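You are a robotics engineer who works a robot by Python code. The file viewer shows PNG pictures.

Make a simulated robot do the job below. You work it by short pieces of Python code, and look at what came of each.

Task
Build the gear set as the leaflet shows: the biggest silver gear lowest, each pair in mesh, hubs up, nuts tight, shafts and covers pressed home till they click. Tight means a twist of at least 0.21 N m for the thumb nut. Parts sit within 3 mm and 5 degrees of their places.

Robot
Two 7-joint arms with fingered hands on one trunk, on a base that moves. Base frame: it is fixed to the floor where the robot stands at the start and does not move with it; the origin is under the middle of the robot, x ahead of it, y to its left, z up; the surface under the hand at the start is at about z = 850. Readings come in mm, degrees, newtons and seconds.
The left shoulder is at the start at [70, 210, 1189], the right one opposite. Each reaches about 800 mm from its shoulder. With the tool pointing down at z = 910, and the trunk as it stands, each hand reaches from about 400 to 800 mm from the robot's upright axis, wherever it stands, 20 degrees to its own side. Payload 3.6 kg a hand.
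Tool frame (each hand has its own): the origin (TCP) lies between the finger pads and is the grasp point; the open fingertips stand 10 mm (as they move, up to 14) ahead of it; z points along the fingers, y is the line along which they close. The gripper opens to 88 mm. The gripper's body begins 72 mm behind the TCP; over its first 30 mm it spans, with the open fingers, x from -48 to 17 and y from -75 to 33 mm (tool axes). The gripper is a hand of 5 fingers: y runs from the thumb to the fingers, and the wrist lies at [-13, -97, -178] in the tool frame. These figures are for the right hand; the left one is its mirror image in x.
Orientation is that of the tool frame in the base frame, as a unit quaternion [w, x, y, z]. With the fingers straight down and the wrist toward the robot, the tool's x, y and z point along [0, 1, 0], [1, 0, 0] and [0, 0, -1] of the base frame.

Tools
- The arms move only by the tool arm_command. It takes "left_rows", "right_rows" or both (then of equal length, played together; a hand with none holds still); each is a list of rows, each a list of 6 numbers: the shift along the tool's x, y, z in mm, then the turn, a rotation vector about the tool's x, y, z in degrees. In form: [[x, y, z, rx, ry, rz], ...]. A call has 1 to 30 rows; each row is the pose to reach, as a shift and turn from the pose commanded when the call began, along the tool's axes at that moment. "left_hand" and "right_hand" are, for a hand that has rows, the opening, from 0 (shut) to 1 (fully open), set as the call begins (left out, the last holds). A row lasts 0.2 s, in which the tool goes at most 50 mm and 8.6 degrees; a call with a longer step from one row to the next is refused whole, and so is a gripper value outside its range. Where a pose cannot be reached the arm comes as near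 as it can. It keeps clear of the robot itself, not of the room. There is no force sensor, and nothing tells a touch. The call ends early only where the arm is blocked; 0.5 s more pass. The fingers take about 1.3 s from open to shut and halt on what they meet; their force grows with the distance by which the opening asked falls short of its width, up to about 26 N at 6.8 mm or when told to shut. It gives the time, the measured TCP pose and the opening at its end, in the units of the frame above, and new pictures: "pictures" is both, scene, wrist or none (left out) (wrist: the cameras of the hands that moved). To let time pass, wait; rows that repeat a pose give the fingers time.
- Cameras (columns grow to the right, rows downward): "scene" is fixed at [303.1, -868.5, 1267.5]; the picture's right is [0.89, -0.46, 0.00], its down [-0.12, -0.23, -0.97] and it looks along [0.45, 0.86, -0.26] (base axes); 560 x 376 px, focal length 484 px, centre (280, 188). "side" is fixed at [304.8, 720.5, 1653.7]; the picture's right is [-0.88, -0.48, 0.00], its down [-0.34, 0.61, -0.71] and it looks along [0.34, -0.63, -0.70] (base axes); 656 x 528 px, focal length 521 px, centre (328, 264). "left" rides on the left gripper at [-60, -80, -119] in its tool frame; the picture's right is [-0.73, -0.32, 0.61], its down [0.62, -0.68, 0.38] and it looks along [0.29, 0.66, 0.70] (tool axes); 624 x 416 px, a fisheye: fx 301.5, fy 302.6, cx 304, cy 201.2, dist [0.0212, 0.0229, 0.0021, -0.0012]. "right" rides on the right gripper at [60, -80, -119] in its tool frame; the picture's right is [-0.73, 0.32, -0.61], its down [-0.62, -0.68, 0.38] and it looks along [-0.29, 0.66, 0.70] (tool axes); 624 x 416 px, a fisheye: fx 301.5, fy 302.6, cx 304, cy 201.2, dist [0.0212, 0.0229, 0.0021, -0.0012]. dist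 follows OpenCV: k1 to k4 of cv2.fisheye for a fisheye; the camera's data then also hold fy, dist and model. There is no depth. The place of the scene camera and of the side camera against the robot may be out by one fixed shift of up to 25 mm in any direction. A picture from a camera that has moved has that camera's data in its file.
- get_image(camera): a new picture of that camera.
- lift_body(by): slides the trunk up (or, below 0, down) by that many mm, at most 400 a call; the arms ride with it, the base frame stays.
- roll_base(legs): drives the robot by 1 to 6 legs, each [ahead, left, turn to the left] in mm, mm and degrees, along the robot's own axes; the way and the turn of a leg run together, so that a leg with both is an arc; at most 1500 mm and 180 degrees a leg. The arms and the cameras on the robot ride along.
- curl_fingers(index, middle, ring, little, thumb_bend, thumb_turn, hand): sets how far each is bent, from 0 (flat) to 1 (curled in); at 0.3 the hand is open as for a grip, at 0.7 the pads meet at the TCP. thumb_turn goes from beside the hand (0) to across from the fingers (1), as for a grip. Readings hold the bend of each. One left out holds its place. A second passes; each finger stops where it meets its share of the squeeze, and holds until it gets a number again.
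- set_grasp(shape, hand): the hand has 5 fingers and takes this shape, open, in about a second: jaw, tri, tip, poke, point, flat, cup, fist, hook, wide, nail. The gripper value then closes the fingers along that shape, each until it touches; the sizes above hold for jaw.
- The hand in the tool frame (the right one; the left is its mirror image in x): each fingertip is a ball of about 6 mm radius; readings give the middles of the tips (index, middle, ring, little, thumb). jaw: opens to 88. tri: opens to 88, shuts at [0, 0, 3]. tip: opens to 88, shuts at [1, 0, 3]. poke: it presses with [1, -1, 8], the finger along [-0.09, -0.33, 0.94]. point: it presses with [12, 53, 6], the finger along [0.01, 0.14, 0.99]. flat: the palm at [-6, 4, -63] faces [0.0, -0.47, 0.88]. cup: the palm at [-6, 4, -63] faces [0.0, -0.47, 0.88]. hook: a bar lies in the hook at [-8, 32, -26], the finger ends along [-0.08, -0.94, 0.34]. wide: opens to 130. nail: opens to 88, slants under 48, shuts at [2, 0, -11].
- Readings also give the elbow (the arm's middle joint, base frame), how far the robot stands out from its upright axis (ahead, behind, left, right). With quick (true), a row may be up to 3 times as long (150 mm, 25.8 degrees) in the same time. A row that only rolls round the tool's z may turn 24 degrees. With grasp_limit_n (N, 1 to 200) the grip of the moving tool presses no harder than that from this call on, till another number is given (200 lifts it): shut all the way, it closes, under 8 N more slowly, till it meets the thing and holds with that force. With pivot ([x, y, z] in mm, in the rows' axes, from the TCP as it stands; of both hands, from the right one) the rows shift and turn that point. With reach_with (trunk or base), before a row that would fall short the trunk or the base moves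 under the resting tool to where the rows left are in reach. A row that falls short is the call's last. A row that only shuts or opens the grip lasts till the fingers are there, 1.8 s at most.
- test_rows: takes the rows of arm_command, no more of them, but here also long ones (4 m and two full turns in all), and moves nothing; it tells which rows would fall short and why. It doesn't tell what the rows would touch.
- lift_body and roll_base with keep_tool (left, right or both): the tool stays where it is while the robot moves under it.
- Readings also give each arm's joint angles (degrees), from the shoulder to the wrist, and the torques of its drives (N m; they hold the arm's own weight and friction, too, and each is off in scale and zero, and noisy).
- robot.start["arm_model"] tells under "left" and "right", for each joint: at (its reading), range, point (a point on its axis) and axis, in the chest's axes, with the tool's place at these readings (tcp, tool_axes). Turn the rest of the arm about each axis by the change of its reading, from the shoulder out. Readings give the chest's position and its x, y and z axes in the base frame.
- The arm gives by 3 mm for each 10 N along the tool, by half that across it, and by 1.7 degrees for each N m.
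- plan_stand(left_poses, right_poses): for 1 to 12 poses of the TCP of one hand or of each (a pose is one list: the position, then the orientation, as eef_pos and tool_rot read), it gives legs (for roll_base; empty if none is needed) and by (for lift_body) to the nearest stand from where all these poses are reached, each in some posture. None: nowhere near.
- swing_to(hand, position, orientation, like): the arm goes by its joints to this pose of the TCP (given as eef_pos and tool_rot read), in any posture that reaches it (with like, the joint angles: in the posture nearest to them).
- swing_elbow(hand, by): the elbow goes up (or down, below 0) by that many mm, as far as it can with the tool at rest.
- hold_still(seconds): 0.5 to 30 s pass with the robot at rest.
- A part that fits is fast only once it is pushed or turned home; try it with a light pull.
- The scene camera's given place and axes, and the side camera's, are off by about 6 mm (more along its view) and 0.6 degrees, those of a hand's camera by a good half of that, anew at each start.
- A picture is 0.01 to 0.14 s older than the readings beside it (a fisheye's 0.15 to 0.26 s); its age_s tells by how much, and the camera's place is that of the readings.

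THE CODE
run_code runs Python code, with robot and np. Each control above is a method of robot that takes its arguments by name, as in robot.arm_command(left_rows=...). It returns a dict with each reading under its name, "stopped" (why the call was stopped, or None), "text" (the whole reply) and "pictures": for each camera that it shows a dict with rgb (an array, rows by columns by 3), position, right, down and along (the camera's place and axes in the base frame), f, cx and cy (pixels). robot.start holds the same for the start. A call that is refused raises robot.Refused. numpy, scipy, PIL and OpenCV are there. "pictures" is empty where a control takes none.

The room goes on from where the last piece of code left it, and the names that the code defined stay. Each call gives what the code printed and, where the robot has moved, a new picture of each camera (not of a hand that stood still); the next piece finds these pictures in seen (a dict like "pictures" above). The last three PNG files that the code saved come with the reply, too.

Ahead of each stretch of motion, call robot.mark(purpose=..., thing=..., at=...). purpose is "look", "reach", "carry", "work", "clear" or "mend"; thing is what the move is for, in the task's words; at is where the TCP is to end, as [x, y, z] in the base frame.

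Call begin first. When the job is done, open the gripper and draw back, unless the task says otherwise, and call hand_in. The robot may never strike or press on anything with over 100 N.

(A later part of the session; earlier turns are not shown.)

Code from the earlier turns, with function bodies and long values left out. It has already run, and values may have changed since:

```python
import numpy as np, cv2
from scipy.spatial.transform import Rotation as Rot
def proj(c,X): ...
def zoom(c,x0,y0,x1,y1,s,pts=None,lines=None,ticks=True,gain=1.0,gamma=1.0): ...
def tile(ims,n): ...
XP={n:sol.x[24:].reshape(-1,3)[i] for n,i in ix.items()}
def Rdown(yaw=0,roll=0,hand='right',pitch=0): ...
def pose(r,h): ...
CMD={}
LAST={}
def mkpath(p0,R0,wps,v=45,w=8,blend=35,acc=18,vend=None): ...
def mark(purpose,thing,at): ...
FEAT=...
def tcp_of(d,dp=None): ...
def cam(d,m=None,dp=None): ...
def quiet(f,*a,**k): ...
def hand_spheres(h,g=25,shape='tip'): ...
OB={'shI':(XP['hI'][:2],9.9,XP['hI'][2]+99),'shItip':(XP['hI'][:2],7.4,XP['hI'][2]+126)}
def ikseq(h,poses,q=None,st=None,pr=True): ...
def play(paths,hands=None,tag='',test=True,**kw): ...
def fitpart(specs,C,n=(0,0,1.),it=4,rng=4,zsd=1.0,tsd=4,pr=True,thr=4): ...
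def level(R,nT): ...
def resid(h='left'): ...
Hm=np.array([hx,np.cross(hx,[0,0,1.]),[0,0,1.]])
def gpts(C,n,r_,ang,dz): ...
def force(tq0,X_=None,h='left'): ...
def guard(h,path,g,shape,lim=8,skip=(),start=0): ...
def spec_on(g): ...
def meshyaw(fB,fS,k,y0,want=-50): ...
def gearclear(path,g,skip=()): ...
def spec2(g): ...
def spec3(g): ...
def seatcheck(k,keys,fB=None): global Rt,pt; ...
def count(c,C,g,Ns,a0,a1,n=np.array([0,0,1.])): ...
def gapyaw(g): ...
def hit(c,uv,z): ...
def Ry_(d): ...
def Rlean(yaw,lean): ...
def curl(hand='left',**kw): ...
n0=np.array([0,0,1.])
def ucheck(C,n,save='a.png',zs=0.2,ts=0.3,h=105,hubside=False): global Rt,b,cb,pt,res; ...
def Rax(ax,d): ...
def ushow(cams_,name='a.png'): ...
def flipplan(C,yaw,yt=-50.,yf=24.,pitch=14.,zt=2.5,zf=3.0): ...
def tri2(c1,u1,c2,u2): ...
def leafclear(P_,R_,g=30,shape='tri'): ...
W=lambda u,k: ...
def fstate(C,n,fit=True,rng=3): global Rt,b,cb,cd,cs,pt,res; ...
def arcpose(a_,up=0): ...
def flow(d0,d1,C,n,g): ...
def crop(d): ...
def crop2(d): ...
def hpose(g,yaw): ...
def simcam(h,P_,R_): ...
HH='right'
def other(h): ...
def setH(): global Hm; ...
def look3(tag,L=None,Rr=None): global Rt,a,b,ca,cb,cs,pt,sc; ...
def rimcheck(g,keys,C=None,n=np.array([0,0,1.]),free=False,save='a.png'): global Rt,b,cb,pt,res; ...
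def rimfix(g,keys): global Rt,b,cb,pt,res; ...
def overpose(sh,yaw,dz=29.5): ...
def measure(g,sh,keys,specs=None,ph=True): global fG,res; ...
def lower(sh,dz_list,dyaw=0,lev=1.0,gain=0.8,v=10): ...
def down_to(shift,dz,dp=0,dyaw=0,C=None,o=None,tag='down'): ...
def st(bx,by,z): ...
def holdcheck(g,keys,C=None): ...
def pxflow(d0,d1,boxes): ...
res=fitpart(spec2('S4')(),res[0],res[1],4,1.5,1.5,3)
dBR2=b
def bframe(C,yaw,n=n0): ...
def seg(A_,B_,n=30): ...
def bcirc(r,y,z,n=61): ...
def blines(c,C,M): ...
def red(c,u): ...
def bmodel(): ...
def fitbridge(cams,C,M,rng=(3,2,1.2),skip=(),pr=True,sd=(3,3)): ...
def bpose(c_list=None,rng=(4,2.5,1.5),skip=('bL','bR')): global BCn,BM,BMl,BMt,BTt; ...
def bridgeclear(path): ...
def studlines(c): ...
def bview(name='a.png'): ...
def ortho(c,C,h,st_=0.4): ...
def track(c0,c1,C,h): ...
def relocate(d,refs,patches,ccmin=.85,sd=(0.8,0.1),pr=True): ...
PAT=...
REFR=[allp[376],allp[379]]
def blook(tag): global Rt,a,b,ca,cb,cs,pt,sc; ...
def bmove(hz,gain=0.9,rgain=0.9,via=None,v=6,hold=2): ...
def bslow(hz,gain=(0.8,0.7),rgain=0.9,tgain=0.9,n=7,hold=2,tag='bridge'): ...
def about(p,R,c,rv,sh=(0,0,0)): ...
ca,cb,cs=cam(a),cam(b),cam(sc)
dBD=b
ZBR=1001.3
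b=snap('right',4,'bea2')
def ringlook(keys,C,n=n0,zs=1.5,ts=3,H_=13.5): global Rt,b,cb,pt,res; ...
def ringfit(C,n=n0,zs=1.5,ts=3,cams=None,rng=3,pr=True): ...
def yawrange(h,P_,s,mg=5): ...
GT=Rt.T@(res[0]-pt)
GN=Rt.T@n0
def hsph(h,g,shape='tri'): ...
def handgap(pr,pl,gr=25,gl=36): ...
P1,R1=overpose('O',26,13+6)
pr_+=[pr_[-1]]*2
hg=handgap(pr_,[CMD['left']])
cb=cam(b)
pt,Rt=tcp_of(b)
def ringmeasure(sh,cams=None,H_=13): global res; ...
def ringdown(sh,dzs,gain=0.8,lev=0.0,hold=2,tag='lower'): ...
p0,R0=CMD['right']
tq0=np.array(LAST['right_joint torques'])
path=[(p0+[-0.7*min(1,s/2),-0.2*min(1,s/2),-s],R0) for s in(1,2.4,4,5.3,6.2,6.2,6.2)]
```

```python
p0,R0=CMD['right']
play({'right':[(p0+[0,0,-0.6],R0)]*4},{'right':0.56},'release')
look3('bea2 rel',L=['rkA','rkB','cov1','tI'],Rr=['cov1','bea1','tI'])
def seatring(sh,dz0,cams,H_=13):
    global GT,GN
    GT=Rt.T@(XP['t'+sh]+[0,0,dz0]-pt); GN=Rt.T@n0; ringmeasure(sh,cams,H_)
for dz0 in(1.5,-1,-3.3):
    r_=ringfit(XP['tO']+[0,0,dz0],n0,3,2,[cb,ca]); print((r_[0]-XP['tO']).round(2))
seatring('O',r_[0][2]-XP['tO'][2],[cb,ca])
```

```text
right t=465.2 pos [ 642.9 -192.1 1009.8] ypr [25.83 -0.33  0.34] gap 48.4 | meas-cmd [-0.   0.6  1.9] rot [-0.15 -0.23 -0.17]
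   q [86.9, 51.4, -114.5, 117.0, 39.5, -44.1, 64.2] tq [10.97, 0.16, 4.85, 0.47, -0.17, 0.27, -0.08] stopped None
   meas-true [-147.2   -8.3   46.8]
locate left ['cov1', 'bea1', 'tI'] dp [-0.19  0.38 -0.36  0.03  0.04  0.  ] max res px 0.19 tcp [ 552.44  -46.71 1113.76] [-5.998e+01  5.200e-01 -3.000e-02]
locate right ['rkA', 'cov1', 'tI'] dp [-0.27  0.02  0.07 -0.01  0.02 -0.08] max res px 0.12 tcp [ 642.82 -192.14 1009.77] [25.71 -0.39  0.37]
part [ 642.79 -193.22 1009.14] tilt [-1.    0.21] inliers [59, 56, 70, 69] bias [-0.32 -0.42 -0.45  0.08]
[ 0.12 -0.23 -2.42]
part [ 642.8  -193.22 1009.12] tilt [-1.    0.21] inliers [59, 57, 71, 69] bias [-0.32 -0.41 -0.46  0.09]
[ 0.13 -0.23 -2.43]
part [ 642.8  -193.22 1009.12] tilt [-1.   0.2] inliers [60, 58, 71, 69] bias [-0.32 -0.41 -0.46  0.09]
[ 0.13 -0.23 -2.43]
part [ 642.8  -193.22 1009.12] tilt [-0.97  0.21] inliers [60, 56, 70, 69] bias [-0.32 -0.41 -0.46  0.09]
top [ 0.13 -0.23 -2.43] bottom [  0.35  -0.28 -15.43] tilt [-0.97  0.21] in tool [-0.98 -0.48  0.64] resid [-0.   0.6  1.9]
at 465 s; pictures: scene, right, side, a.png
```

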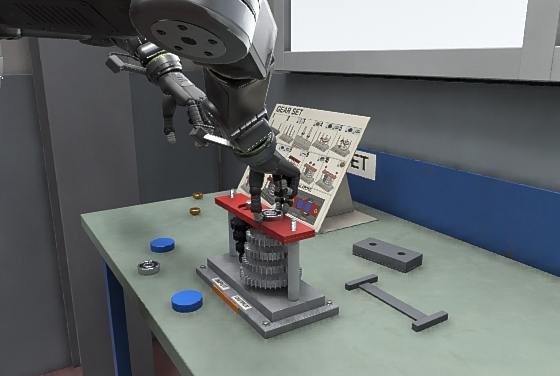

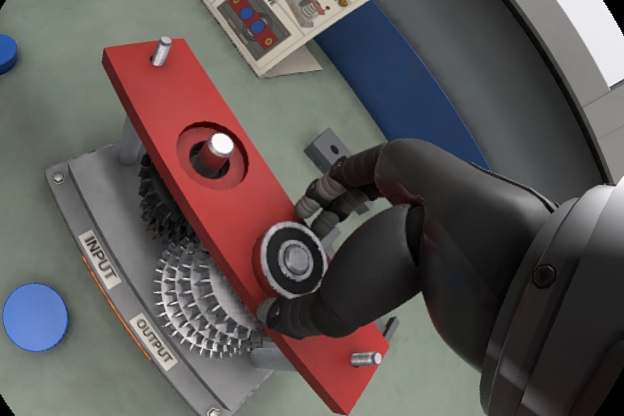

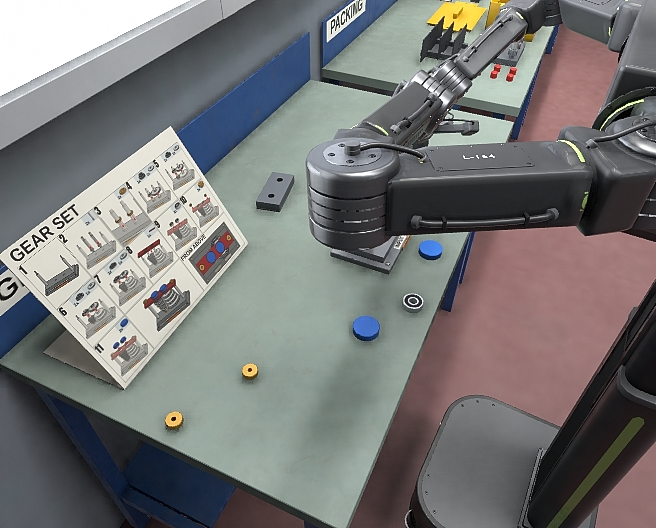

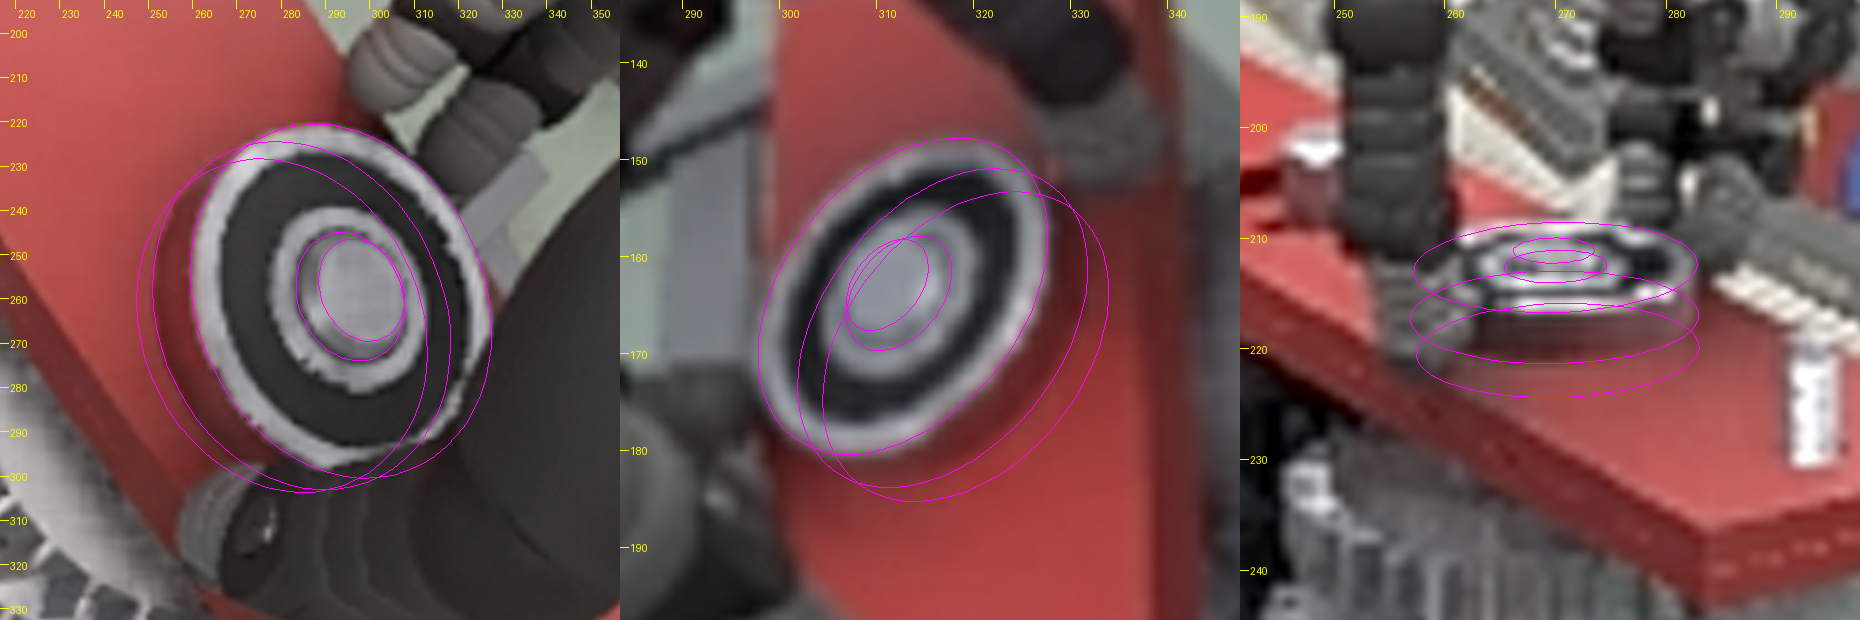

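```python
an=np.arange(0,361,4); ims=[]
for d_,C0,z0 in((b,np.r_[XP['tI'][:2]+[-0.4,-0.2]],ZBR),(dBR2,XP['boL_0'][:2],874.8)):
    c=cam(d_); u=proj(c,np.r_[C0,z0-3]); h=46
    ims.append(zoom(c,int(u[0])-h,int(u[1])-h,int(u[0])+h,int(u[1])+h,450/h,lines=[proj(c,gpts(np.r_[C0,z0],n0,21.3,an,dz)) for dz in(0,-5)]+[proj(c,gpts(np.r_[C0,z0],n0,11,an,-5))],gamma=.8))
    v_=np.array(c['position'])[:2]-C0; a_=np.degrees(np.arctan2(v_[1],v_[0]))+180
    def edge(r_,pol,z,rng=4,a0=a_-40,a1=a_+40):
        zs=z+np.arange(-rng,rng,.1); an2=np.arange(a0,a1,2.); pr=np.array([np.mean(red(c,proj(c,gpts(np.r_[C0,zz],n0,r_,an2,0)))) for zz in zs]); g=np.gradient(pr)*pol; i=np.argmax(g); w=np.maximum(g-g[i]*.5,0)*(abs(zs-zs[i])<1.5); return (w*zs).sum()/w.sum()
    e1=edge(21.3,1,z0,2.5); e2=edge(21.3,-1,z0-5.5,2.5); print('rim',round(e1,2),'floor',round(e2,2),'depth',round(e1-e2,2))
tile(ims,2).save('a.png')
```

```text
rim 1001.11 floor 995.51 depth 5.6
rim 874.8 floor 868.78 depth 6.01
at 465 s; pictures: a.png
```

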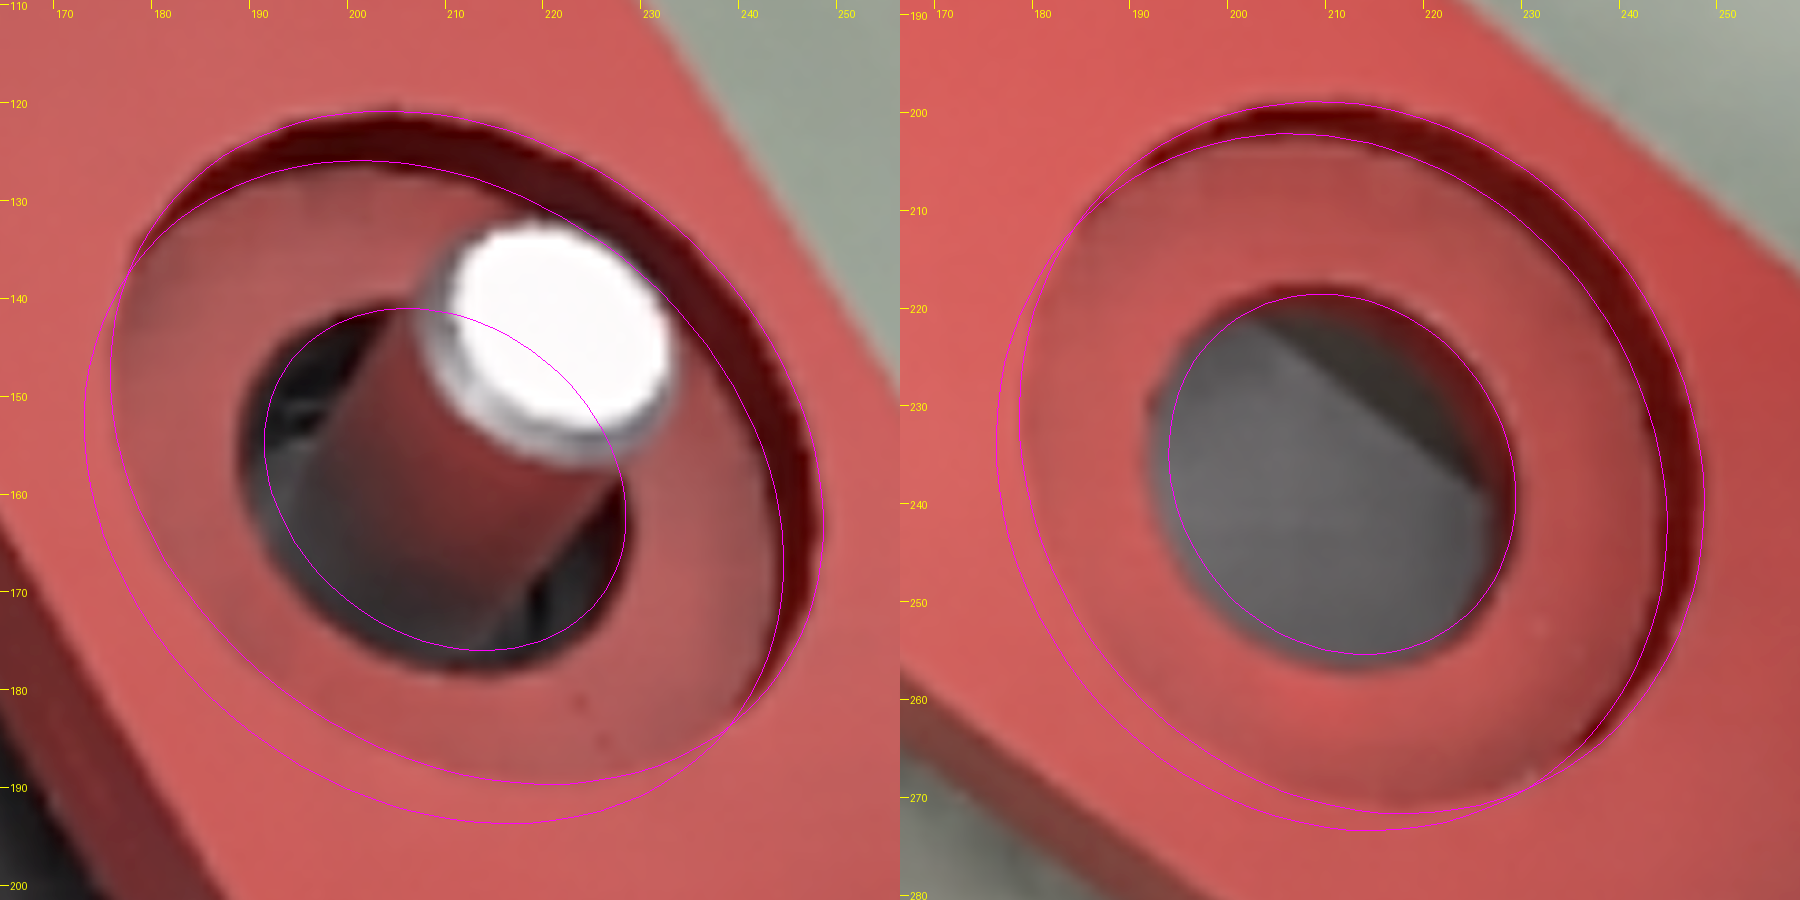

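```python
def ringfit(C,n=n0,zs=1.5,ts=3,cams=None,rng=3,pr=True):
    sp=[(c,r_,0,pol,'g',0) for c in (cams or [cb]) for r_,pol in((17.45,1),(10.7,-1))]
    r_=quiet(fitpart,sp,C,n,4,rng,zs,ts); return fitpart(sp,r_[0],r_[1],4,1.2,zs,ts,pr)
OB['beaO']=(XP['hO'][:2],21,1009.3)
p0,R0=CMD['right']; PRL=np.array([660,-305,1062.]); RRL=Rdown(55)
mark('clear','far bearing',PRL.tolist())
pr_=mkpath(p0,R0,[(p0+[0,0,48],R0),(PRL,RRL)],v=28,acc=8,blend=15)
pl0,Rl0=CMD['left']; Rb1=Rdown(-42); Pb1=np.r_[XP['bea1'][:2],862.0]
pl_=mkpath(pl0,Rl0,[(np.array([535,5,985.]),Rb1),(Pb1+[0,0,60],Rb1),(Pb1+[0,0,28],Rb1)],v=32,acc=8,blend=30)
guard('right',pr_,31,'tri',lim=8,start=2); guard('left',pl_,36,'tri',lim=12)
_=ikseq('left',[pl_[i] for i in(3,5,7,-1)]); _=ikseq('right',[pr_[-1]])
k=3
play({'right':pr_[:k]},None,'rise') if 0 else None
n=max(len(pr_),len(pl_))+1
pr_+= [pr_[-1]]*(n-len(pr_)); pl_+=[pl_[-1]]*(n-len(pl_)); print(n,handgap(pr_,pl_,31,36))
mark('reach','near bearing',Pb1.tolist())
play({'right':pr_,'left':pl_},None,'to bea1')
HH='left'
ringlook(['cov1','cov2'],XP['bea1'],zs=.2,ts=.3,H_=14)
```

```text
clear [('beaO', np.float64(32.2), 0, [0.0, -31.0, 3.0]), ('studR', np.float64(36.0), 2, [0.0, -31.0, 3.0]), ('shOtip', np.float64(36.5), 0, [0.0, -31.0, 3.0]), ('br2', np.float64(38.8), 0, [0.0, -31.0, 3.0])]
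clear [('table', np.float64(27.8), 10, [-0.0, -36.0, 3.0]), ('br8', np.float64(31.9), 4, [7.0, 44.0, -8.0]), ('br7', np.float64(45.5), 4, [7.0, 44.0, -8.0]), ('foot', np.float64(52.0), 10, [7.0, 44.0, -8.0])]
    [ 543.  -17. 1040.] [  77.   44. -101.  131.   41.  -55.   51.] err 0.0 margin 13.0 elbow [ 461.  351. 1272.] wrist [ 489.   65. 1218.]
    [530.   6. 983.] [  66.   46. -103.  130.   25.  -56.   60.] err 0.0 margin 14.0 elbow [ 438.  362. 1233.] wrist [ 466.   80. 1161.]
    [495.  23. 934.] [  57.   49. -106.  130.   12.  -53.   63.] err 0.0 margin 14.0 elbow [ 410.  374. 1206.] wrist [ 431.   98. 1112.]
    [485.  28. 890.] [  51.   48. -107.  124.    5.  -49.   66.] err 0.0 margin 20.0 elbow [ 399.  369. 1185.] wrist [ 422.  102. 1068.]
    [ 660. -305. 1062.] [ 80.  68. -95. 103. 100. -43. -28.] err 0.0 margin 38.0 elbow [ 368. -534. 1307.] wrist [ 615. -392. 1240.]
12 70.7
right t=468.6 pos [ 659.3 -305.  1063.9] ypr [ 5.483e+01  1.100e-01 -3.000e-02] gap 50.4 | meas-cmd [-0.7  0.   1.9] rot [-0.03 -0.11 -0.17]
   q [99.0, 66.3, -117.1, 103.7, 107.4, -36.5, -29.8] tq [10.3, -0.98, 5.95, 0.0, 0.2, 0.42, 0.0] stopped None
left t=468.6 pos [484.9  26.8 890.3] ypr [-42.2   0.    0. ] gap 56.5 | meas-cmd [-0.5 -0.8  0.3] rot [ 0.   0.  -0.2]
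   q [52.8, 48.4, -108.4, 125.1, 4.7, -50.0, 66.1] tq [7.69, 1.05, 4.32, 3.96, -0.28, 0.19, 0.0] stopped None
   meas-true [-84.2 -17.6  46.8]
   meas-true [ -80.8 -131.2  150.5]
locate left ['cov1', 'cov2'] dp [-0.8   0.64 -0.18 -0.02  0.02  0.07] max res px 0.19 tcp [484.75  27.65 890.61] [-4.215e+01 -4.000e-02 -4.000e-02]
part [484.93  27.16 864.6 ] tilt [-0.18  0.45] inliers [61, 65] bias [ 0.12 -0.13]
in tool [-0.22  0.46 26.01] tips (r,x,under top) [(34.8, -6.8, -22.7), (35.0, 8.1, -21.6), (35.8, 0.1, -24.6)] gap 56.5
at 469 s; pictures: scene, right, left, side, a.png
```

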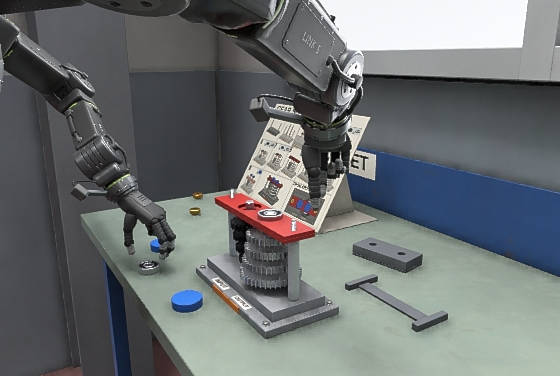

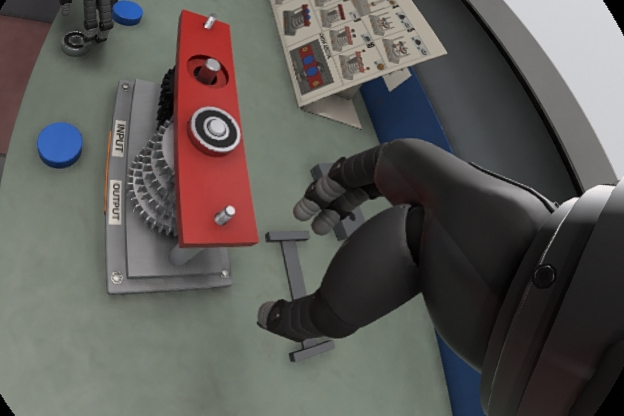

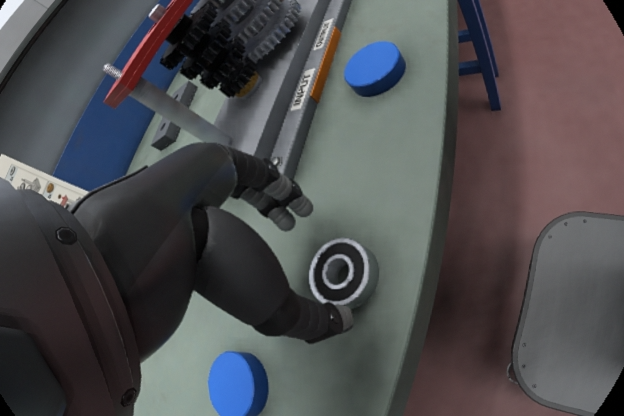

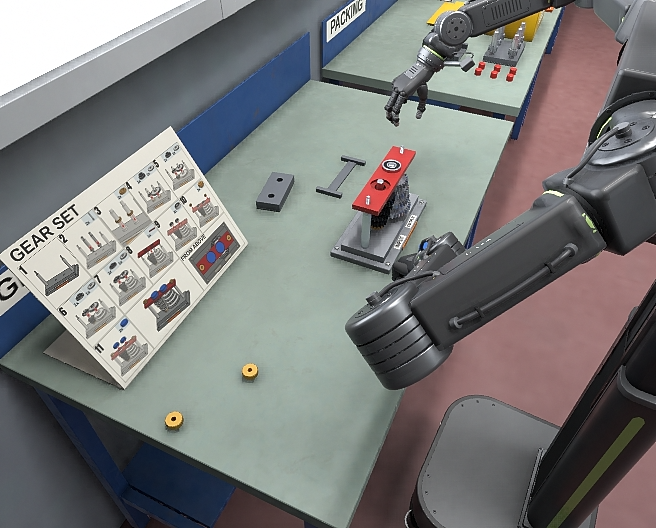

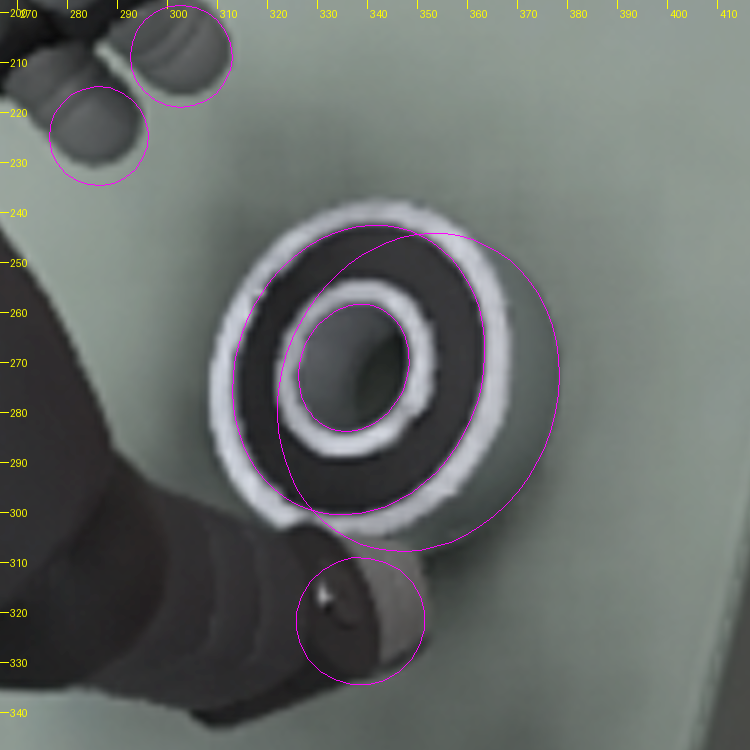

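```python
p0,R0=CMD['left']; Cb=res[0].copy(); P1=p0+(np.r_[Cb[:2],862.0]-pt)
play({'left':mkpath(p0,R0,[(P1+[0,0,13],R0),(P1,R0)],v=12,acc=5,blend=3)+[(P1,R0)]},None,'down')
ringlook(['cov1','cov2'],Cb,zs=.2,ts=.3,H_=14)
e=res[0]-pt; print(e)
assert abs(Hm[0]@e)<2.5 and abs(e[2]-2.6)<2.5
P2=P1+np.r_[e[:2]*0.7,(e[2]-2.6)*0.7]
play({'left':[(P2,R0)]*6},{'left':0.0},'close',grasp_limit_n=10)
ringlook(['cov1','cov2'],res[0],zs=.3,ts=1,H_=14); print(LAST['left_fingertips'])
GT=Rt.T@(res[0]-pt); GN=Rt.T@n0
```

```text
left t=470.0 pos [486.6  24.5 861.4] ypr [-42.2   0.    0. ] gap 56.5 | meas-cmd [ 1.  -2.6  0. ] rot [ 0.   0.  -0.2]
   q [49.9, 45.8, -109.2, 119.0, 0.8, -46.8, 68.5] tq [6.62, 1.02, 4.17, 3.99, -0.4, 0.17, 0.03] stopped None
   meas-true [ -77.8 -134.4  150.2]
locate left ['cov1'] dp [ 0.12 -0.03  0.18 -0.02 -0.    0.01] max res px 0.04 tcp [486.49  25.27 861.14] [-4.222e+01  1.000e-02 -3.000e-02]
part [484.91  26.85 864.54] tilt [-0.6   0.02] inliers [51, 57] bias [ 0.01 -0.12]
in tool [ 0.1  -2.23 -3.41] tips (r,x,under top) [(37.5, -7.2, 6.6), (37.6, 7.7, 7.9), (33.1, -0.2, 4.9)] gap 56.5
[-1.58490332  1.57819877  3.40520334]
left t=471.8 pos [485.9  26.7 862.2] ypr [-42.2   0.    0. ] gap 34.8 | meas-cmd [ 1.4 -1.5  0.2] rot [ 0.   0.  -0.2]
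   q [49.9, 46.2, -109.1, 119.3, 0.7, -46.7, 68.4] tq [6.97, 1.54, 4.15, 4.16, -0.37, 0.12, 0.02] stopped None
   meas-true [ -77.4 -133.3  150.3]
locate left ['cov1', 'cov2'] dp [ 0.02  0.94 -0.84  0.04  0.01  0.06] max res px 0.17 tcp [485.79  27.54 861.57] [-4.222e+01 -0.000e+00  1.000e-02]
part [486.04  26.67 864.6 ] tilt [-0.71 -0.73] inliers [49, 53] bias [0.01 0.12]
in tool [-0.48  0.77 -3.03] tips (r,x,under top) [(23.9, -7.0, 6.8), (23.9, 8.3, 6.4), (26.3, 0.7, 5.2)] gap 34.8
[[-7.4, 23.6, 3.9], [7.9, 23.2, 3.2], [21.3, -6.4, -50.8], [30.7, -6.9, -56.4], [0.1, -25.5, 2.2]]
at 472 s; pictures: scene, left, side, a.png
```

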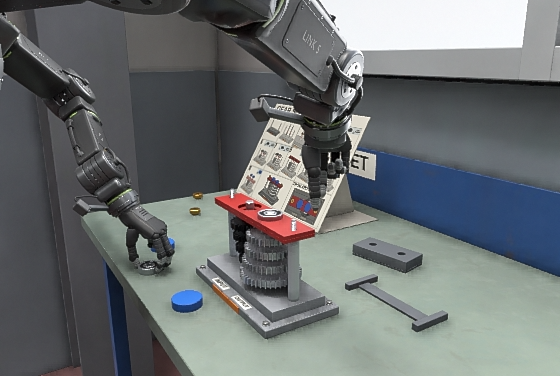

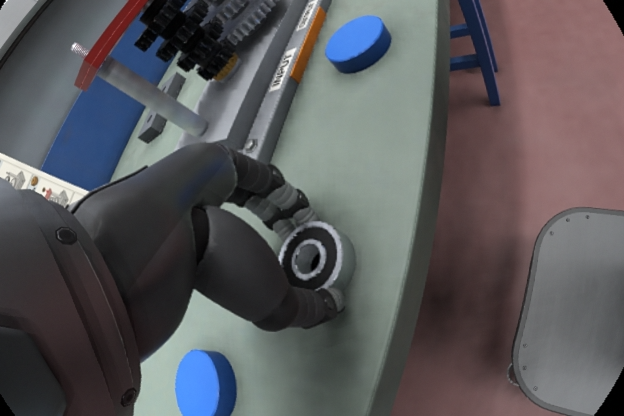

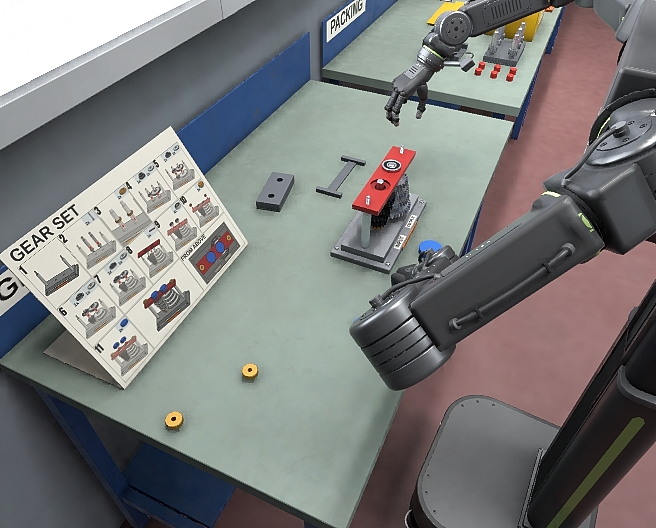

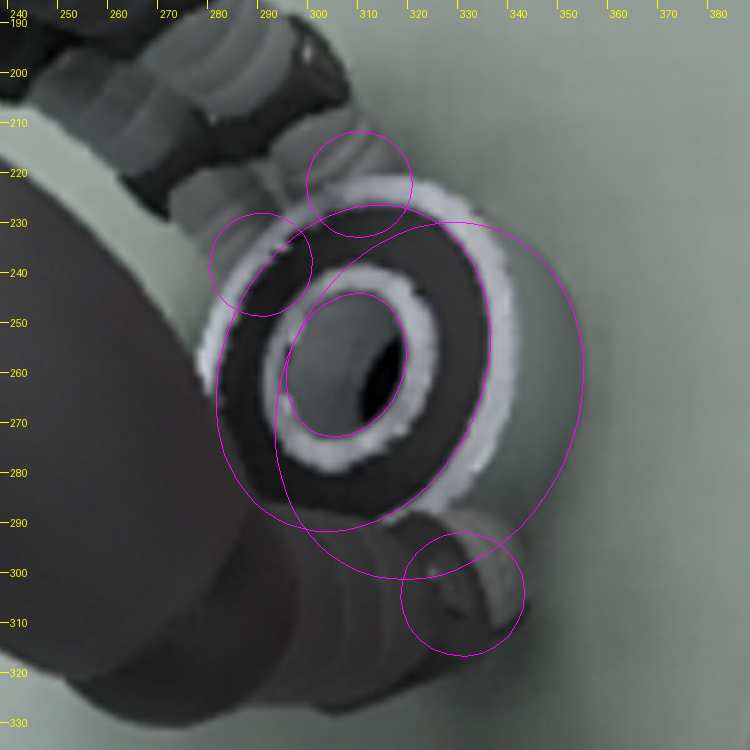

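```python
mark('carry','near bearing onto the INPUT shaft',(XP['tI']+[0,0,-4]).tolist())
XP['bea1_0']=XP.pop('bea1'); PAT.pop('bea1')
p0,R0=CMD['left']
play({'left':[(p0+[0,0,d_],R0) for d_ in(2,6,13,20,24)]},None,'lift')
p_,R_=pose(LAST,'left'); ringlook(['cov1','cov2'],p_+R_@GT,R_@GN,zs=1.0,ts=3,H_=14)
assert np.linalg.norm(Rt.T@(res[0]-pt)-GT)<1.5 and res[1][2]>.998
p0,R0=CMD['left']; P1,R1=overpose('I',-45,14+6)
path=mkpath(p0,R0,[(np.array([530,5,965.]),R1),(np.array([560,-40,1042.]),R1),(P1+[-20,20,14],R1),(P1+[0,0,5],R1),(P1,R1)],v=30,acc=7,blend=22); path+=[path[-1]]*2
guard('left',path,25,'tri',lim=10); hg=handgap([CMD['right']]*len(path),path,31,25); print('hand gap',hg); assert hg>30
_=ikseq('left',[path[i] for i in(4,7,-1)])
play({'left':path},None,'carry bea1')
XP['beaO']=np.r_[XP['hO'][:2]+[0.1,-0.2],1009.1]; FEAT['beaO']=(17.5,1,'g')
KL3=['cov1','beaO','rkA','rkB']; KR3=['cov1','beaO','tO']
look3('bea1 over',L=KL3,Rr=KR3)
ringmeasure('I',[cb],14); ringmeasure('I',[cb,ca],14)
```

```text
left t=473.3 pos [486.3  27.3 887. ] ypr [-42.35   0.05  -0.1 ] gap 34.7 | meas-cmd [ 1.8 -0.9  1. ] rot [-0.1  -0.05 -0.35]
   q [52.1, 47.9, -108.7, 123.9, 3.6, -49.2, 66.7] tq [7.76, 2.03, 4.4, 4.68, -0.33, 0.1, 0.0] stopped None
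   meas-true [ -78.3 -131.6  151.2]
locate left ['cov1', 'cov2'] dp [-0.88  0.46 -2.17  0.02  0.03  0.03] max res px 0.11 tcp [484.96  27.91 884.26] [-42.31  -0.    -0.05]
part [484.97  27.08 887.51] tilt [-0.76 -1.16] inliers [50, 62] bias [ 0.04 -0.11]
in tool [-0.61  0.58 -3.24] tips (r,x,under top) [(24.0, -6.9, 6.9), (24.2, 8.4, 6.5), (26.1, 0.8, 5.6)] gap 34.7
clear [('shItip', np.float64(16.8), 13, [-7.0, 25.0, 3.0]), ('br6', np.float64(17.7), 13, [-0.0, -25.0, 3.0]), ('br7', np.float64(17.7), 13, [-0.0, -25.0, 3.0]), ('br5', np.float64(17.9), 13, [-0.0, -25.0, 3.0])]
hand gap 103.7
    [530.   3. 967.] [  67.   45. -106.  128.   25.  -52.   59.] err 0.0 margin 16.0 elbow [ 441.  358. 1231.] wrist [ 470.   80. 1144.]
    [ 559.  -38. 1035.] [  76.   38. -101.  127.   39.  -58.   57.] err 0.0 margin 17.0 elbow [ 478.  326. 1265.] wrist [ 500.   39. 1213.]
    [ 638. -122. 1029.] [ 77.  20. -98. 101.  48. -53.  50.] err 0.0 margin 28.0 elbow [ 517.  236. 1261.] wrist [ 578.  -45. 1206.]
left t=476.6 pos [ 638.  -123.7 1028.1] ypr [-4.508e+01 -2.600e-01  2.000e-02] gap 35.0 | meas-cmd [ 0.  -1.5 -0.4] rot [ 0.01  0.25 -0.08]
   q [78.6, 19.8, -99.3, 101.9, 48.0, -52.9, 51.4] tq [12.62, -0.68, 6.62, 1.58, -0.42, 0.34, 0.08] stopped None
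   meas-true [ -85.2 -123.7  165.3]
locate right ['cov1', 'beaO', 'tO'] dp [-0.12 -0.1   0.03 -0.02  0.02  0.03] max res px 0.93 tcp [ 659.35 -305.39 1063.11] [54.85  0.07 -0.06]
locate left ['cov1', 'beaO', 'rkB'] dp [-0.2  -0.23  0.53  0.04 -0.    0.07] max res px 0.23 tcp [ 637.8  -123.86 1028.91] [-44.97  -0.26   0.06]
part [ 637.66 -124.84 1031.87] tilt [-0.49 -0.52] inliers [46, 65] bias [ 0.03 -0.11]
top [-0.5  -1.72 20.3 ] bottom [-0.38 -1.59  6.3 ] tilt [-0.49 -0.52] in tool [-0.8   0.57 -2.96] resid [ 0.  -1.5 -0.4]
part [ 637.7  -124.81 1031.93] tilt [-0.25 -0.41] inliers [45, 64, 49, 61] bias [ 0.15 -0.12 -0.15  0.17]
top [-0.47 -1.7  20.37] bottom [-0.41 -1.6   6.37] tilt [-0.25 -0.41] in tool [-0.75  0.58 -3.03] resid [ 0.  -1.5 -0.4]
at 477 s; pictures: scene, left, side, a.png
```

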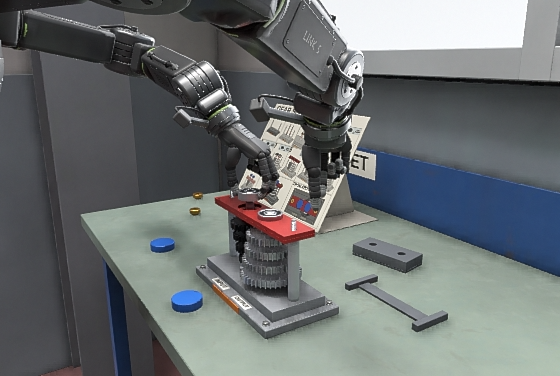

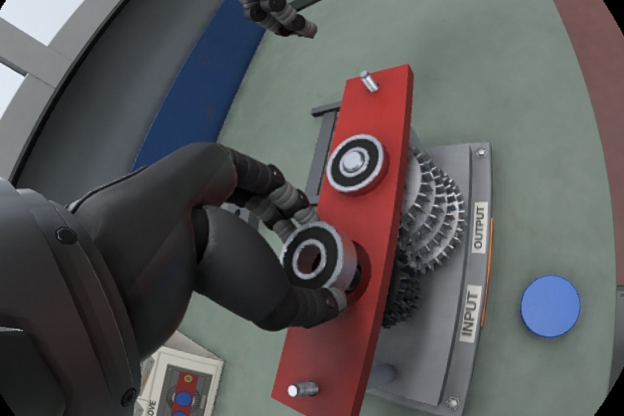

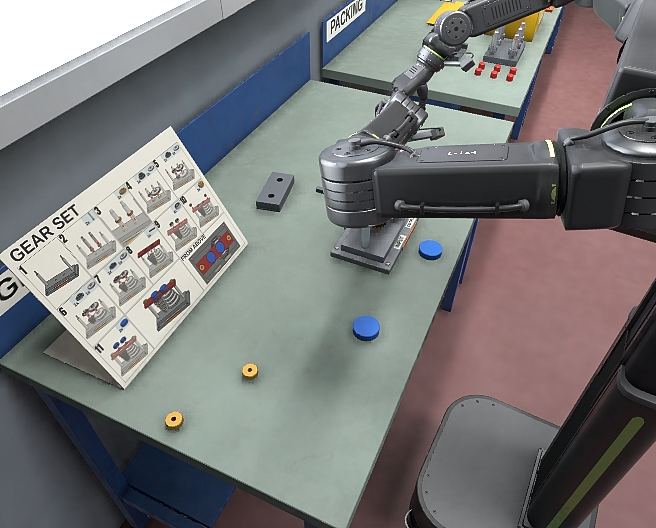

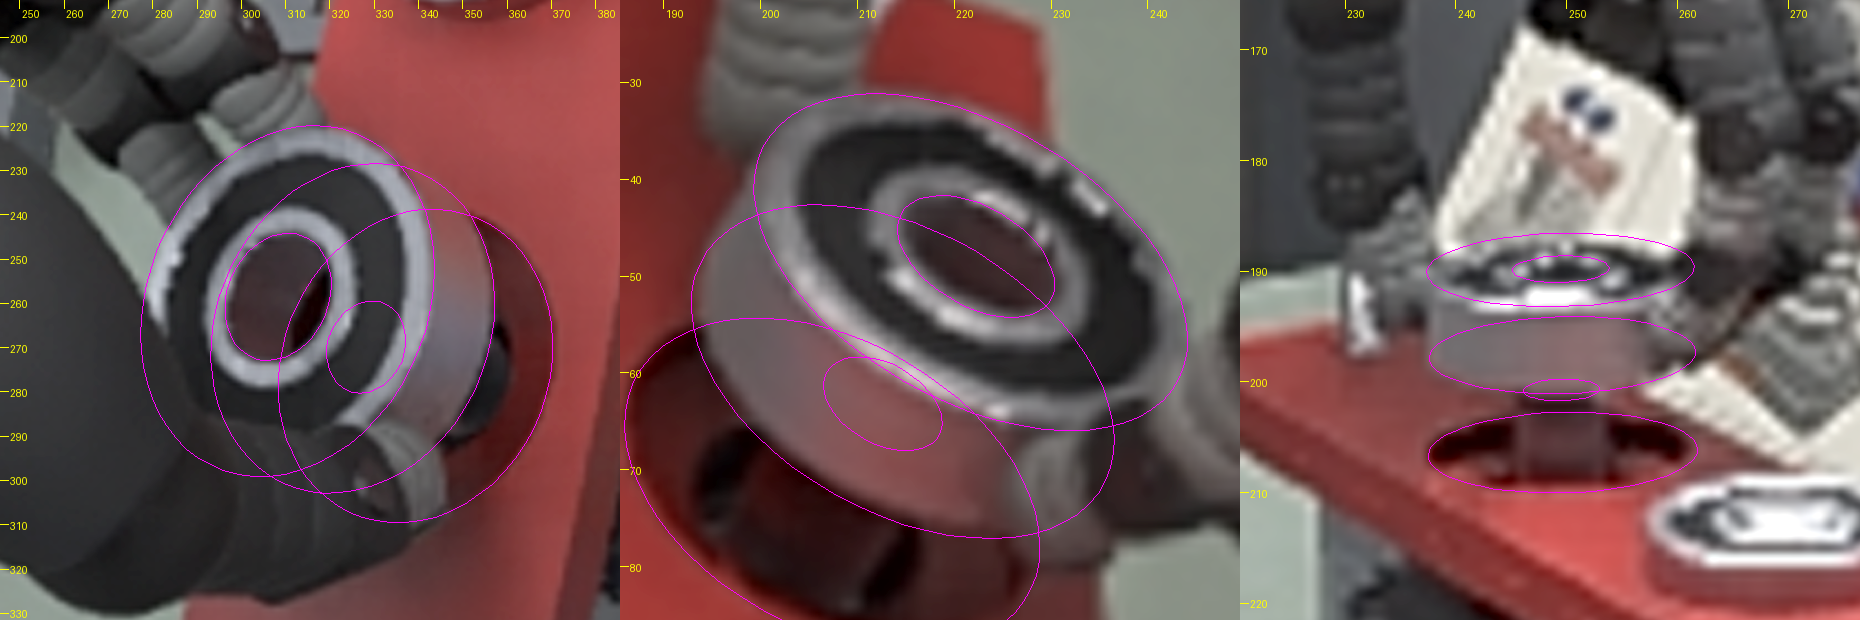

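```python
tq0=np.array(LAST['left_joint torques'])
ringdown('I',[19,17.5,15.5,13,11,9,8],lev=0.5,gain=0.7)
look3('bea1 on',L=KL3,Rr=KR3)
ringmeasure('I',[cb,ca],14); print(force(tq0))
```

```text
left t=478.5 pos [ 638.9 -121.8 1016. ] ypr [-4.508e+01 -2.600e-01  2.000e-02] gap 35.0 | meas-cmd [ 0.6 -0.7 -0.2] rot [ 0.22  0.13 -0.08]
   q [77.3, 19.8, -99.7, 100.9, 46.7, -51.9, 51.3] tq [13.18, -0.13, 6.83, 1.22, -0.55, 0.1, -0.01] stopped None
   meas-true [ -84.  -123.5  165.5]
locate right ['cov1', 'beaO', 'tO'] dp [-0.09  0.19  0.49  0.04  0.07  0.02] max res px 1.09 tcp [ 659.16 -305.54 1062.81] [54.87  0.06  0.  ]
locate left ['cov1', 'beaO', 'rkB'] dp [-0.25 -0.23  0.45  0.02 -0.03  0.06] max res px 0.18 tcp [ 638.53 -122.31 1016.79] [-4.5e+01 -1.6e-01  1.0e-02]
part [ 638.63 -123.03 1019.79] tilt [1.14 1.46] inliers [47, 62, 40, 66] bias [-0.01  0.   -0.08  0.26]
top [0.47 0.08 8.23] bottom [ 0.19 -0.28 -5.77] tilt [1.14 1.46] in tool [-0.45  0.58 -3.01] resid [ 0.6 -0.7 -0.2]
[-0.4 -1.5 -1. ]
at 479 s; pictures: scene, left, side, a.png
```

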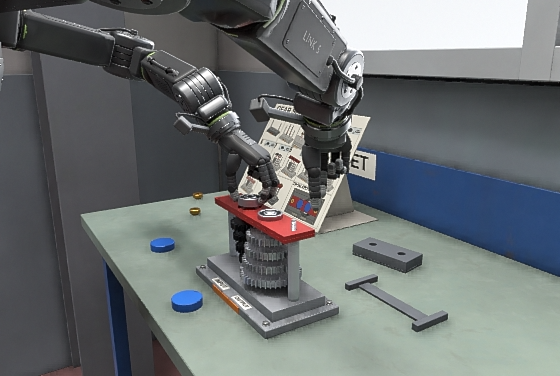

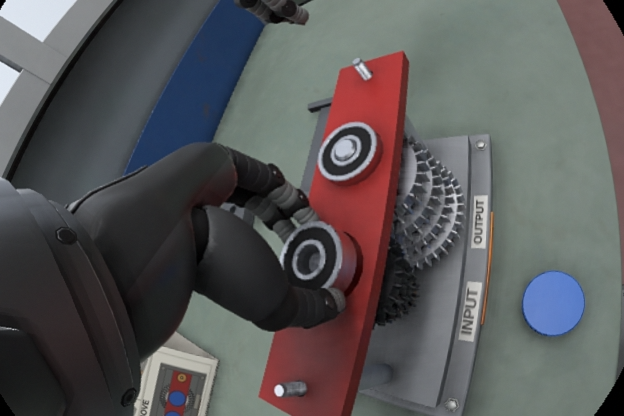

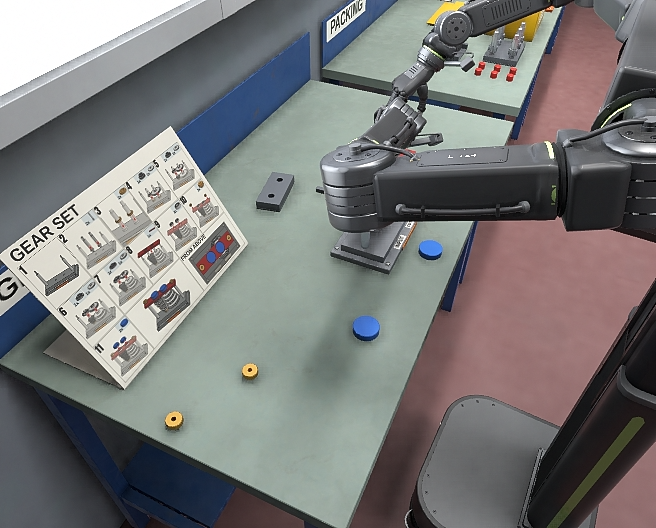

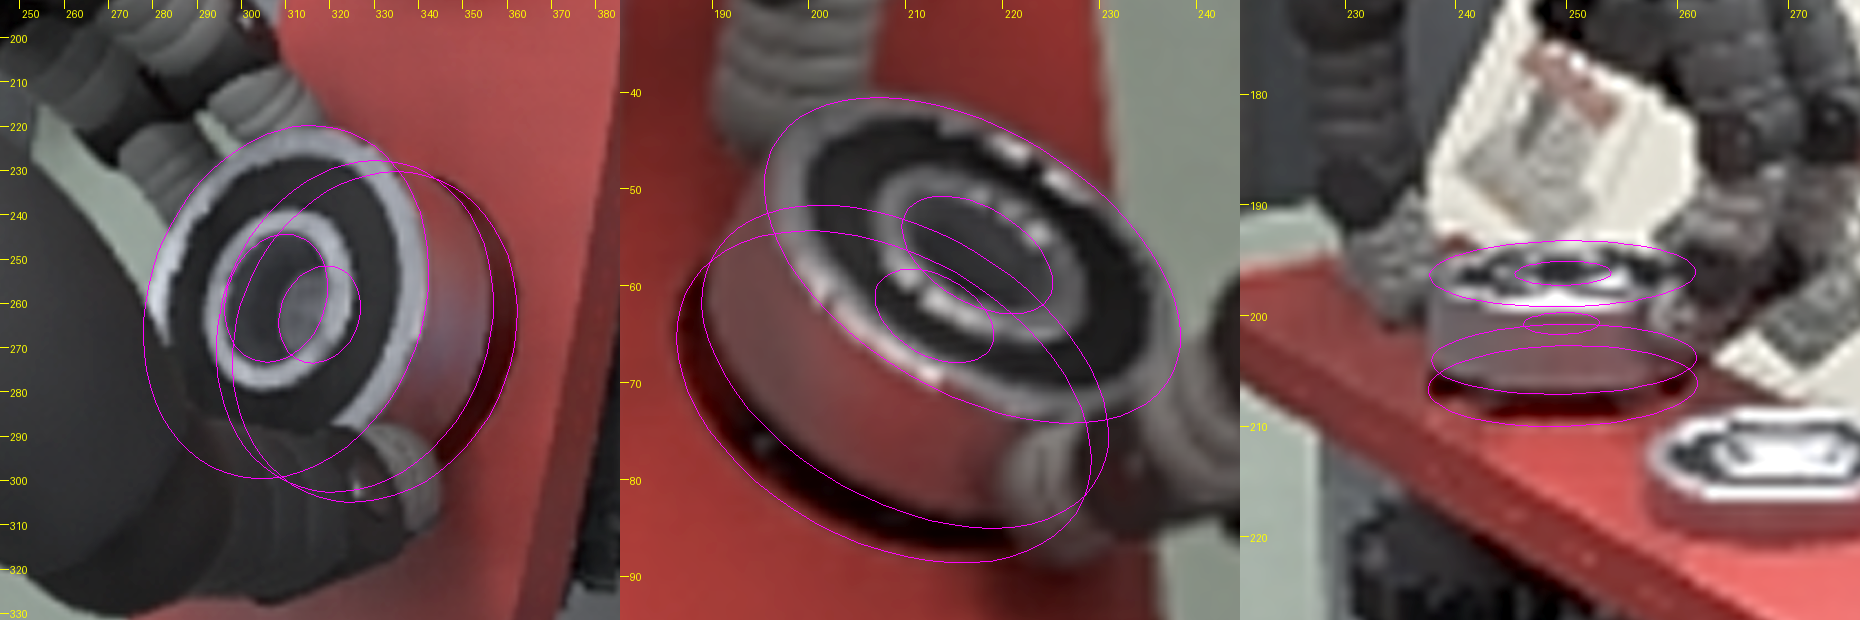

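```python
p0,R0=CMD['left']; tq0=np.array(LAST['left_joint torques'])
path=[(p0+[-0.7*min(1,s/2),-0.3*min(1,s/2),-s],R0) for s in(1,2.4,4,5.3,6.1,6.1)]
play({'left':path},None,'seat'); print(force(tq0))
p0,R0=CMD['left']
play({'left':[(p0+[0,0,-0.3],R0)]*4},{'left':0.56},'release')
look3('bea1 rel',L=KL3,Rr=KR3)
for dz0 in(1.5,-2.5):
    r_=ringfit(XP['tI']+[0,0,dz0],n0,3,2,[cb,ca]); print((r_[0]-XP['tI']).round(2))
seatring('I',r_[0][2]-XP['tI'][2],[cb,ca],14)
r2=ringfit(XP['beaO'],n0,3,2,[cb,ca]); print('other bearing',(r2[0]-XP['tO']).round(2))
```

```text
left t=479.8 pos [ 637.9 -123.  1010.9] ypr [-4.508e+01 -1.100e-01 -4.000e-02] gap 35.4 | meas-cmd [ 0.3 -1.6  0.8] rot [ 0.15 -0.02 -0.08]
   q [76.6, 19.6, -99.9, 100.6, 45.8, -51.6, 51.5] tq [11.94, -1.17, 5.96, 1.12, -0.44, 0.09, -0.03] stopped None
   meas-true [ -83.9 -124.7  166.5]
[-0.3  1.7  3.4]
left t=482.8 pos [ 638.3 -122.9 1010.4] ypr [-4.508e+01 -1.100e-01 -4.000e-02] gap 49.7 | meas-cmd [ 0.7 -1.5  0.6] rot [ 0.15 -0.02 -0.08]
   q [76.5, 19.7, -99.9, 100.6, 45.7, -51.6, 51.5] tq [11.74, -0.43, 5.55, 1.87, -0.16, -0.06, 0.01] stopped None
   meas-true [ -83.5 -124.6  166.3]
locate right ['cov1', 'beaO', 'tO'] dp [-0.21  0.25  0.28  0.06  0.06  0.  ] max res px 0.34 tcp [ 659.15 -305.67 1062.6 ] [5.485e+01 7.000e-02 2.000e-02]
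locate left ['cov1', 'beaO', 'rkB'] dp [ 0.11 -0.02  0.35  0.03  0.01  0.03] max res px 0.13 tcp [ 638.34 -122.93 1010.67] [-4.499e+01 -5.000e-02 -4.000e-02]
part [ 637.39 -123.43 1014.  ] tilt [-4.76 -0.25] inliers [51, 65, 67, 58] bias [ 0.18 -0.03 -0.11  0.08]
[-0.78 -0.32  2.44]
part [ 637.39 -123.44 1014.  ] tilt [-4.77 -0.28] inliers [52, 63, 67, 59] bias [ 0.17 -0.03 -0.12  0.07]
[-0.77 -0.32  2.44]
part [ 637.39 -123.43 1014.  ] tilt [-4.77 -0.23] inliers [51, 63, 66, 58] bias [ 0.18 -0.03 -0.11  0.08]
top [-0.77 -0.32  2.44] bottom [  0.39  -0.26 -11.51] tilt [-4.77 -0.23] in tool [-1.03 -0.31 -3.34] resid [ 0.7 -1.5  0.6]
part [ 642.69 -193.01 1009.3 ] tilt [-0.28 -0.21] inliers [58, 63, 68, 71] bias [-0.04  0.21  0.06  0.13]
other bearing [ 0.02 -0.02 -2.26]
at 483 s; pictures: scene, left, side, a.png
```

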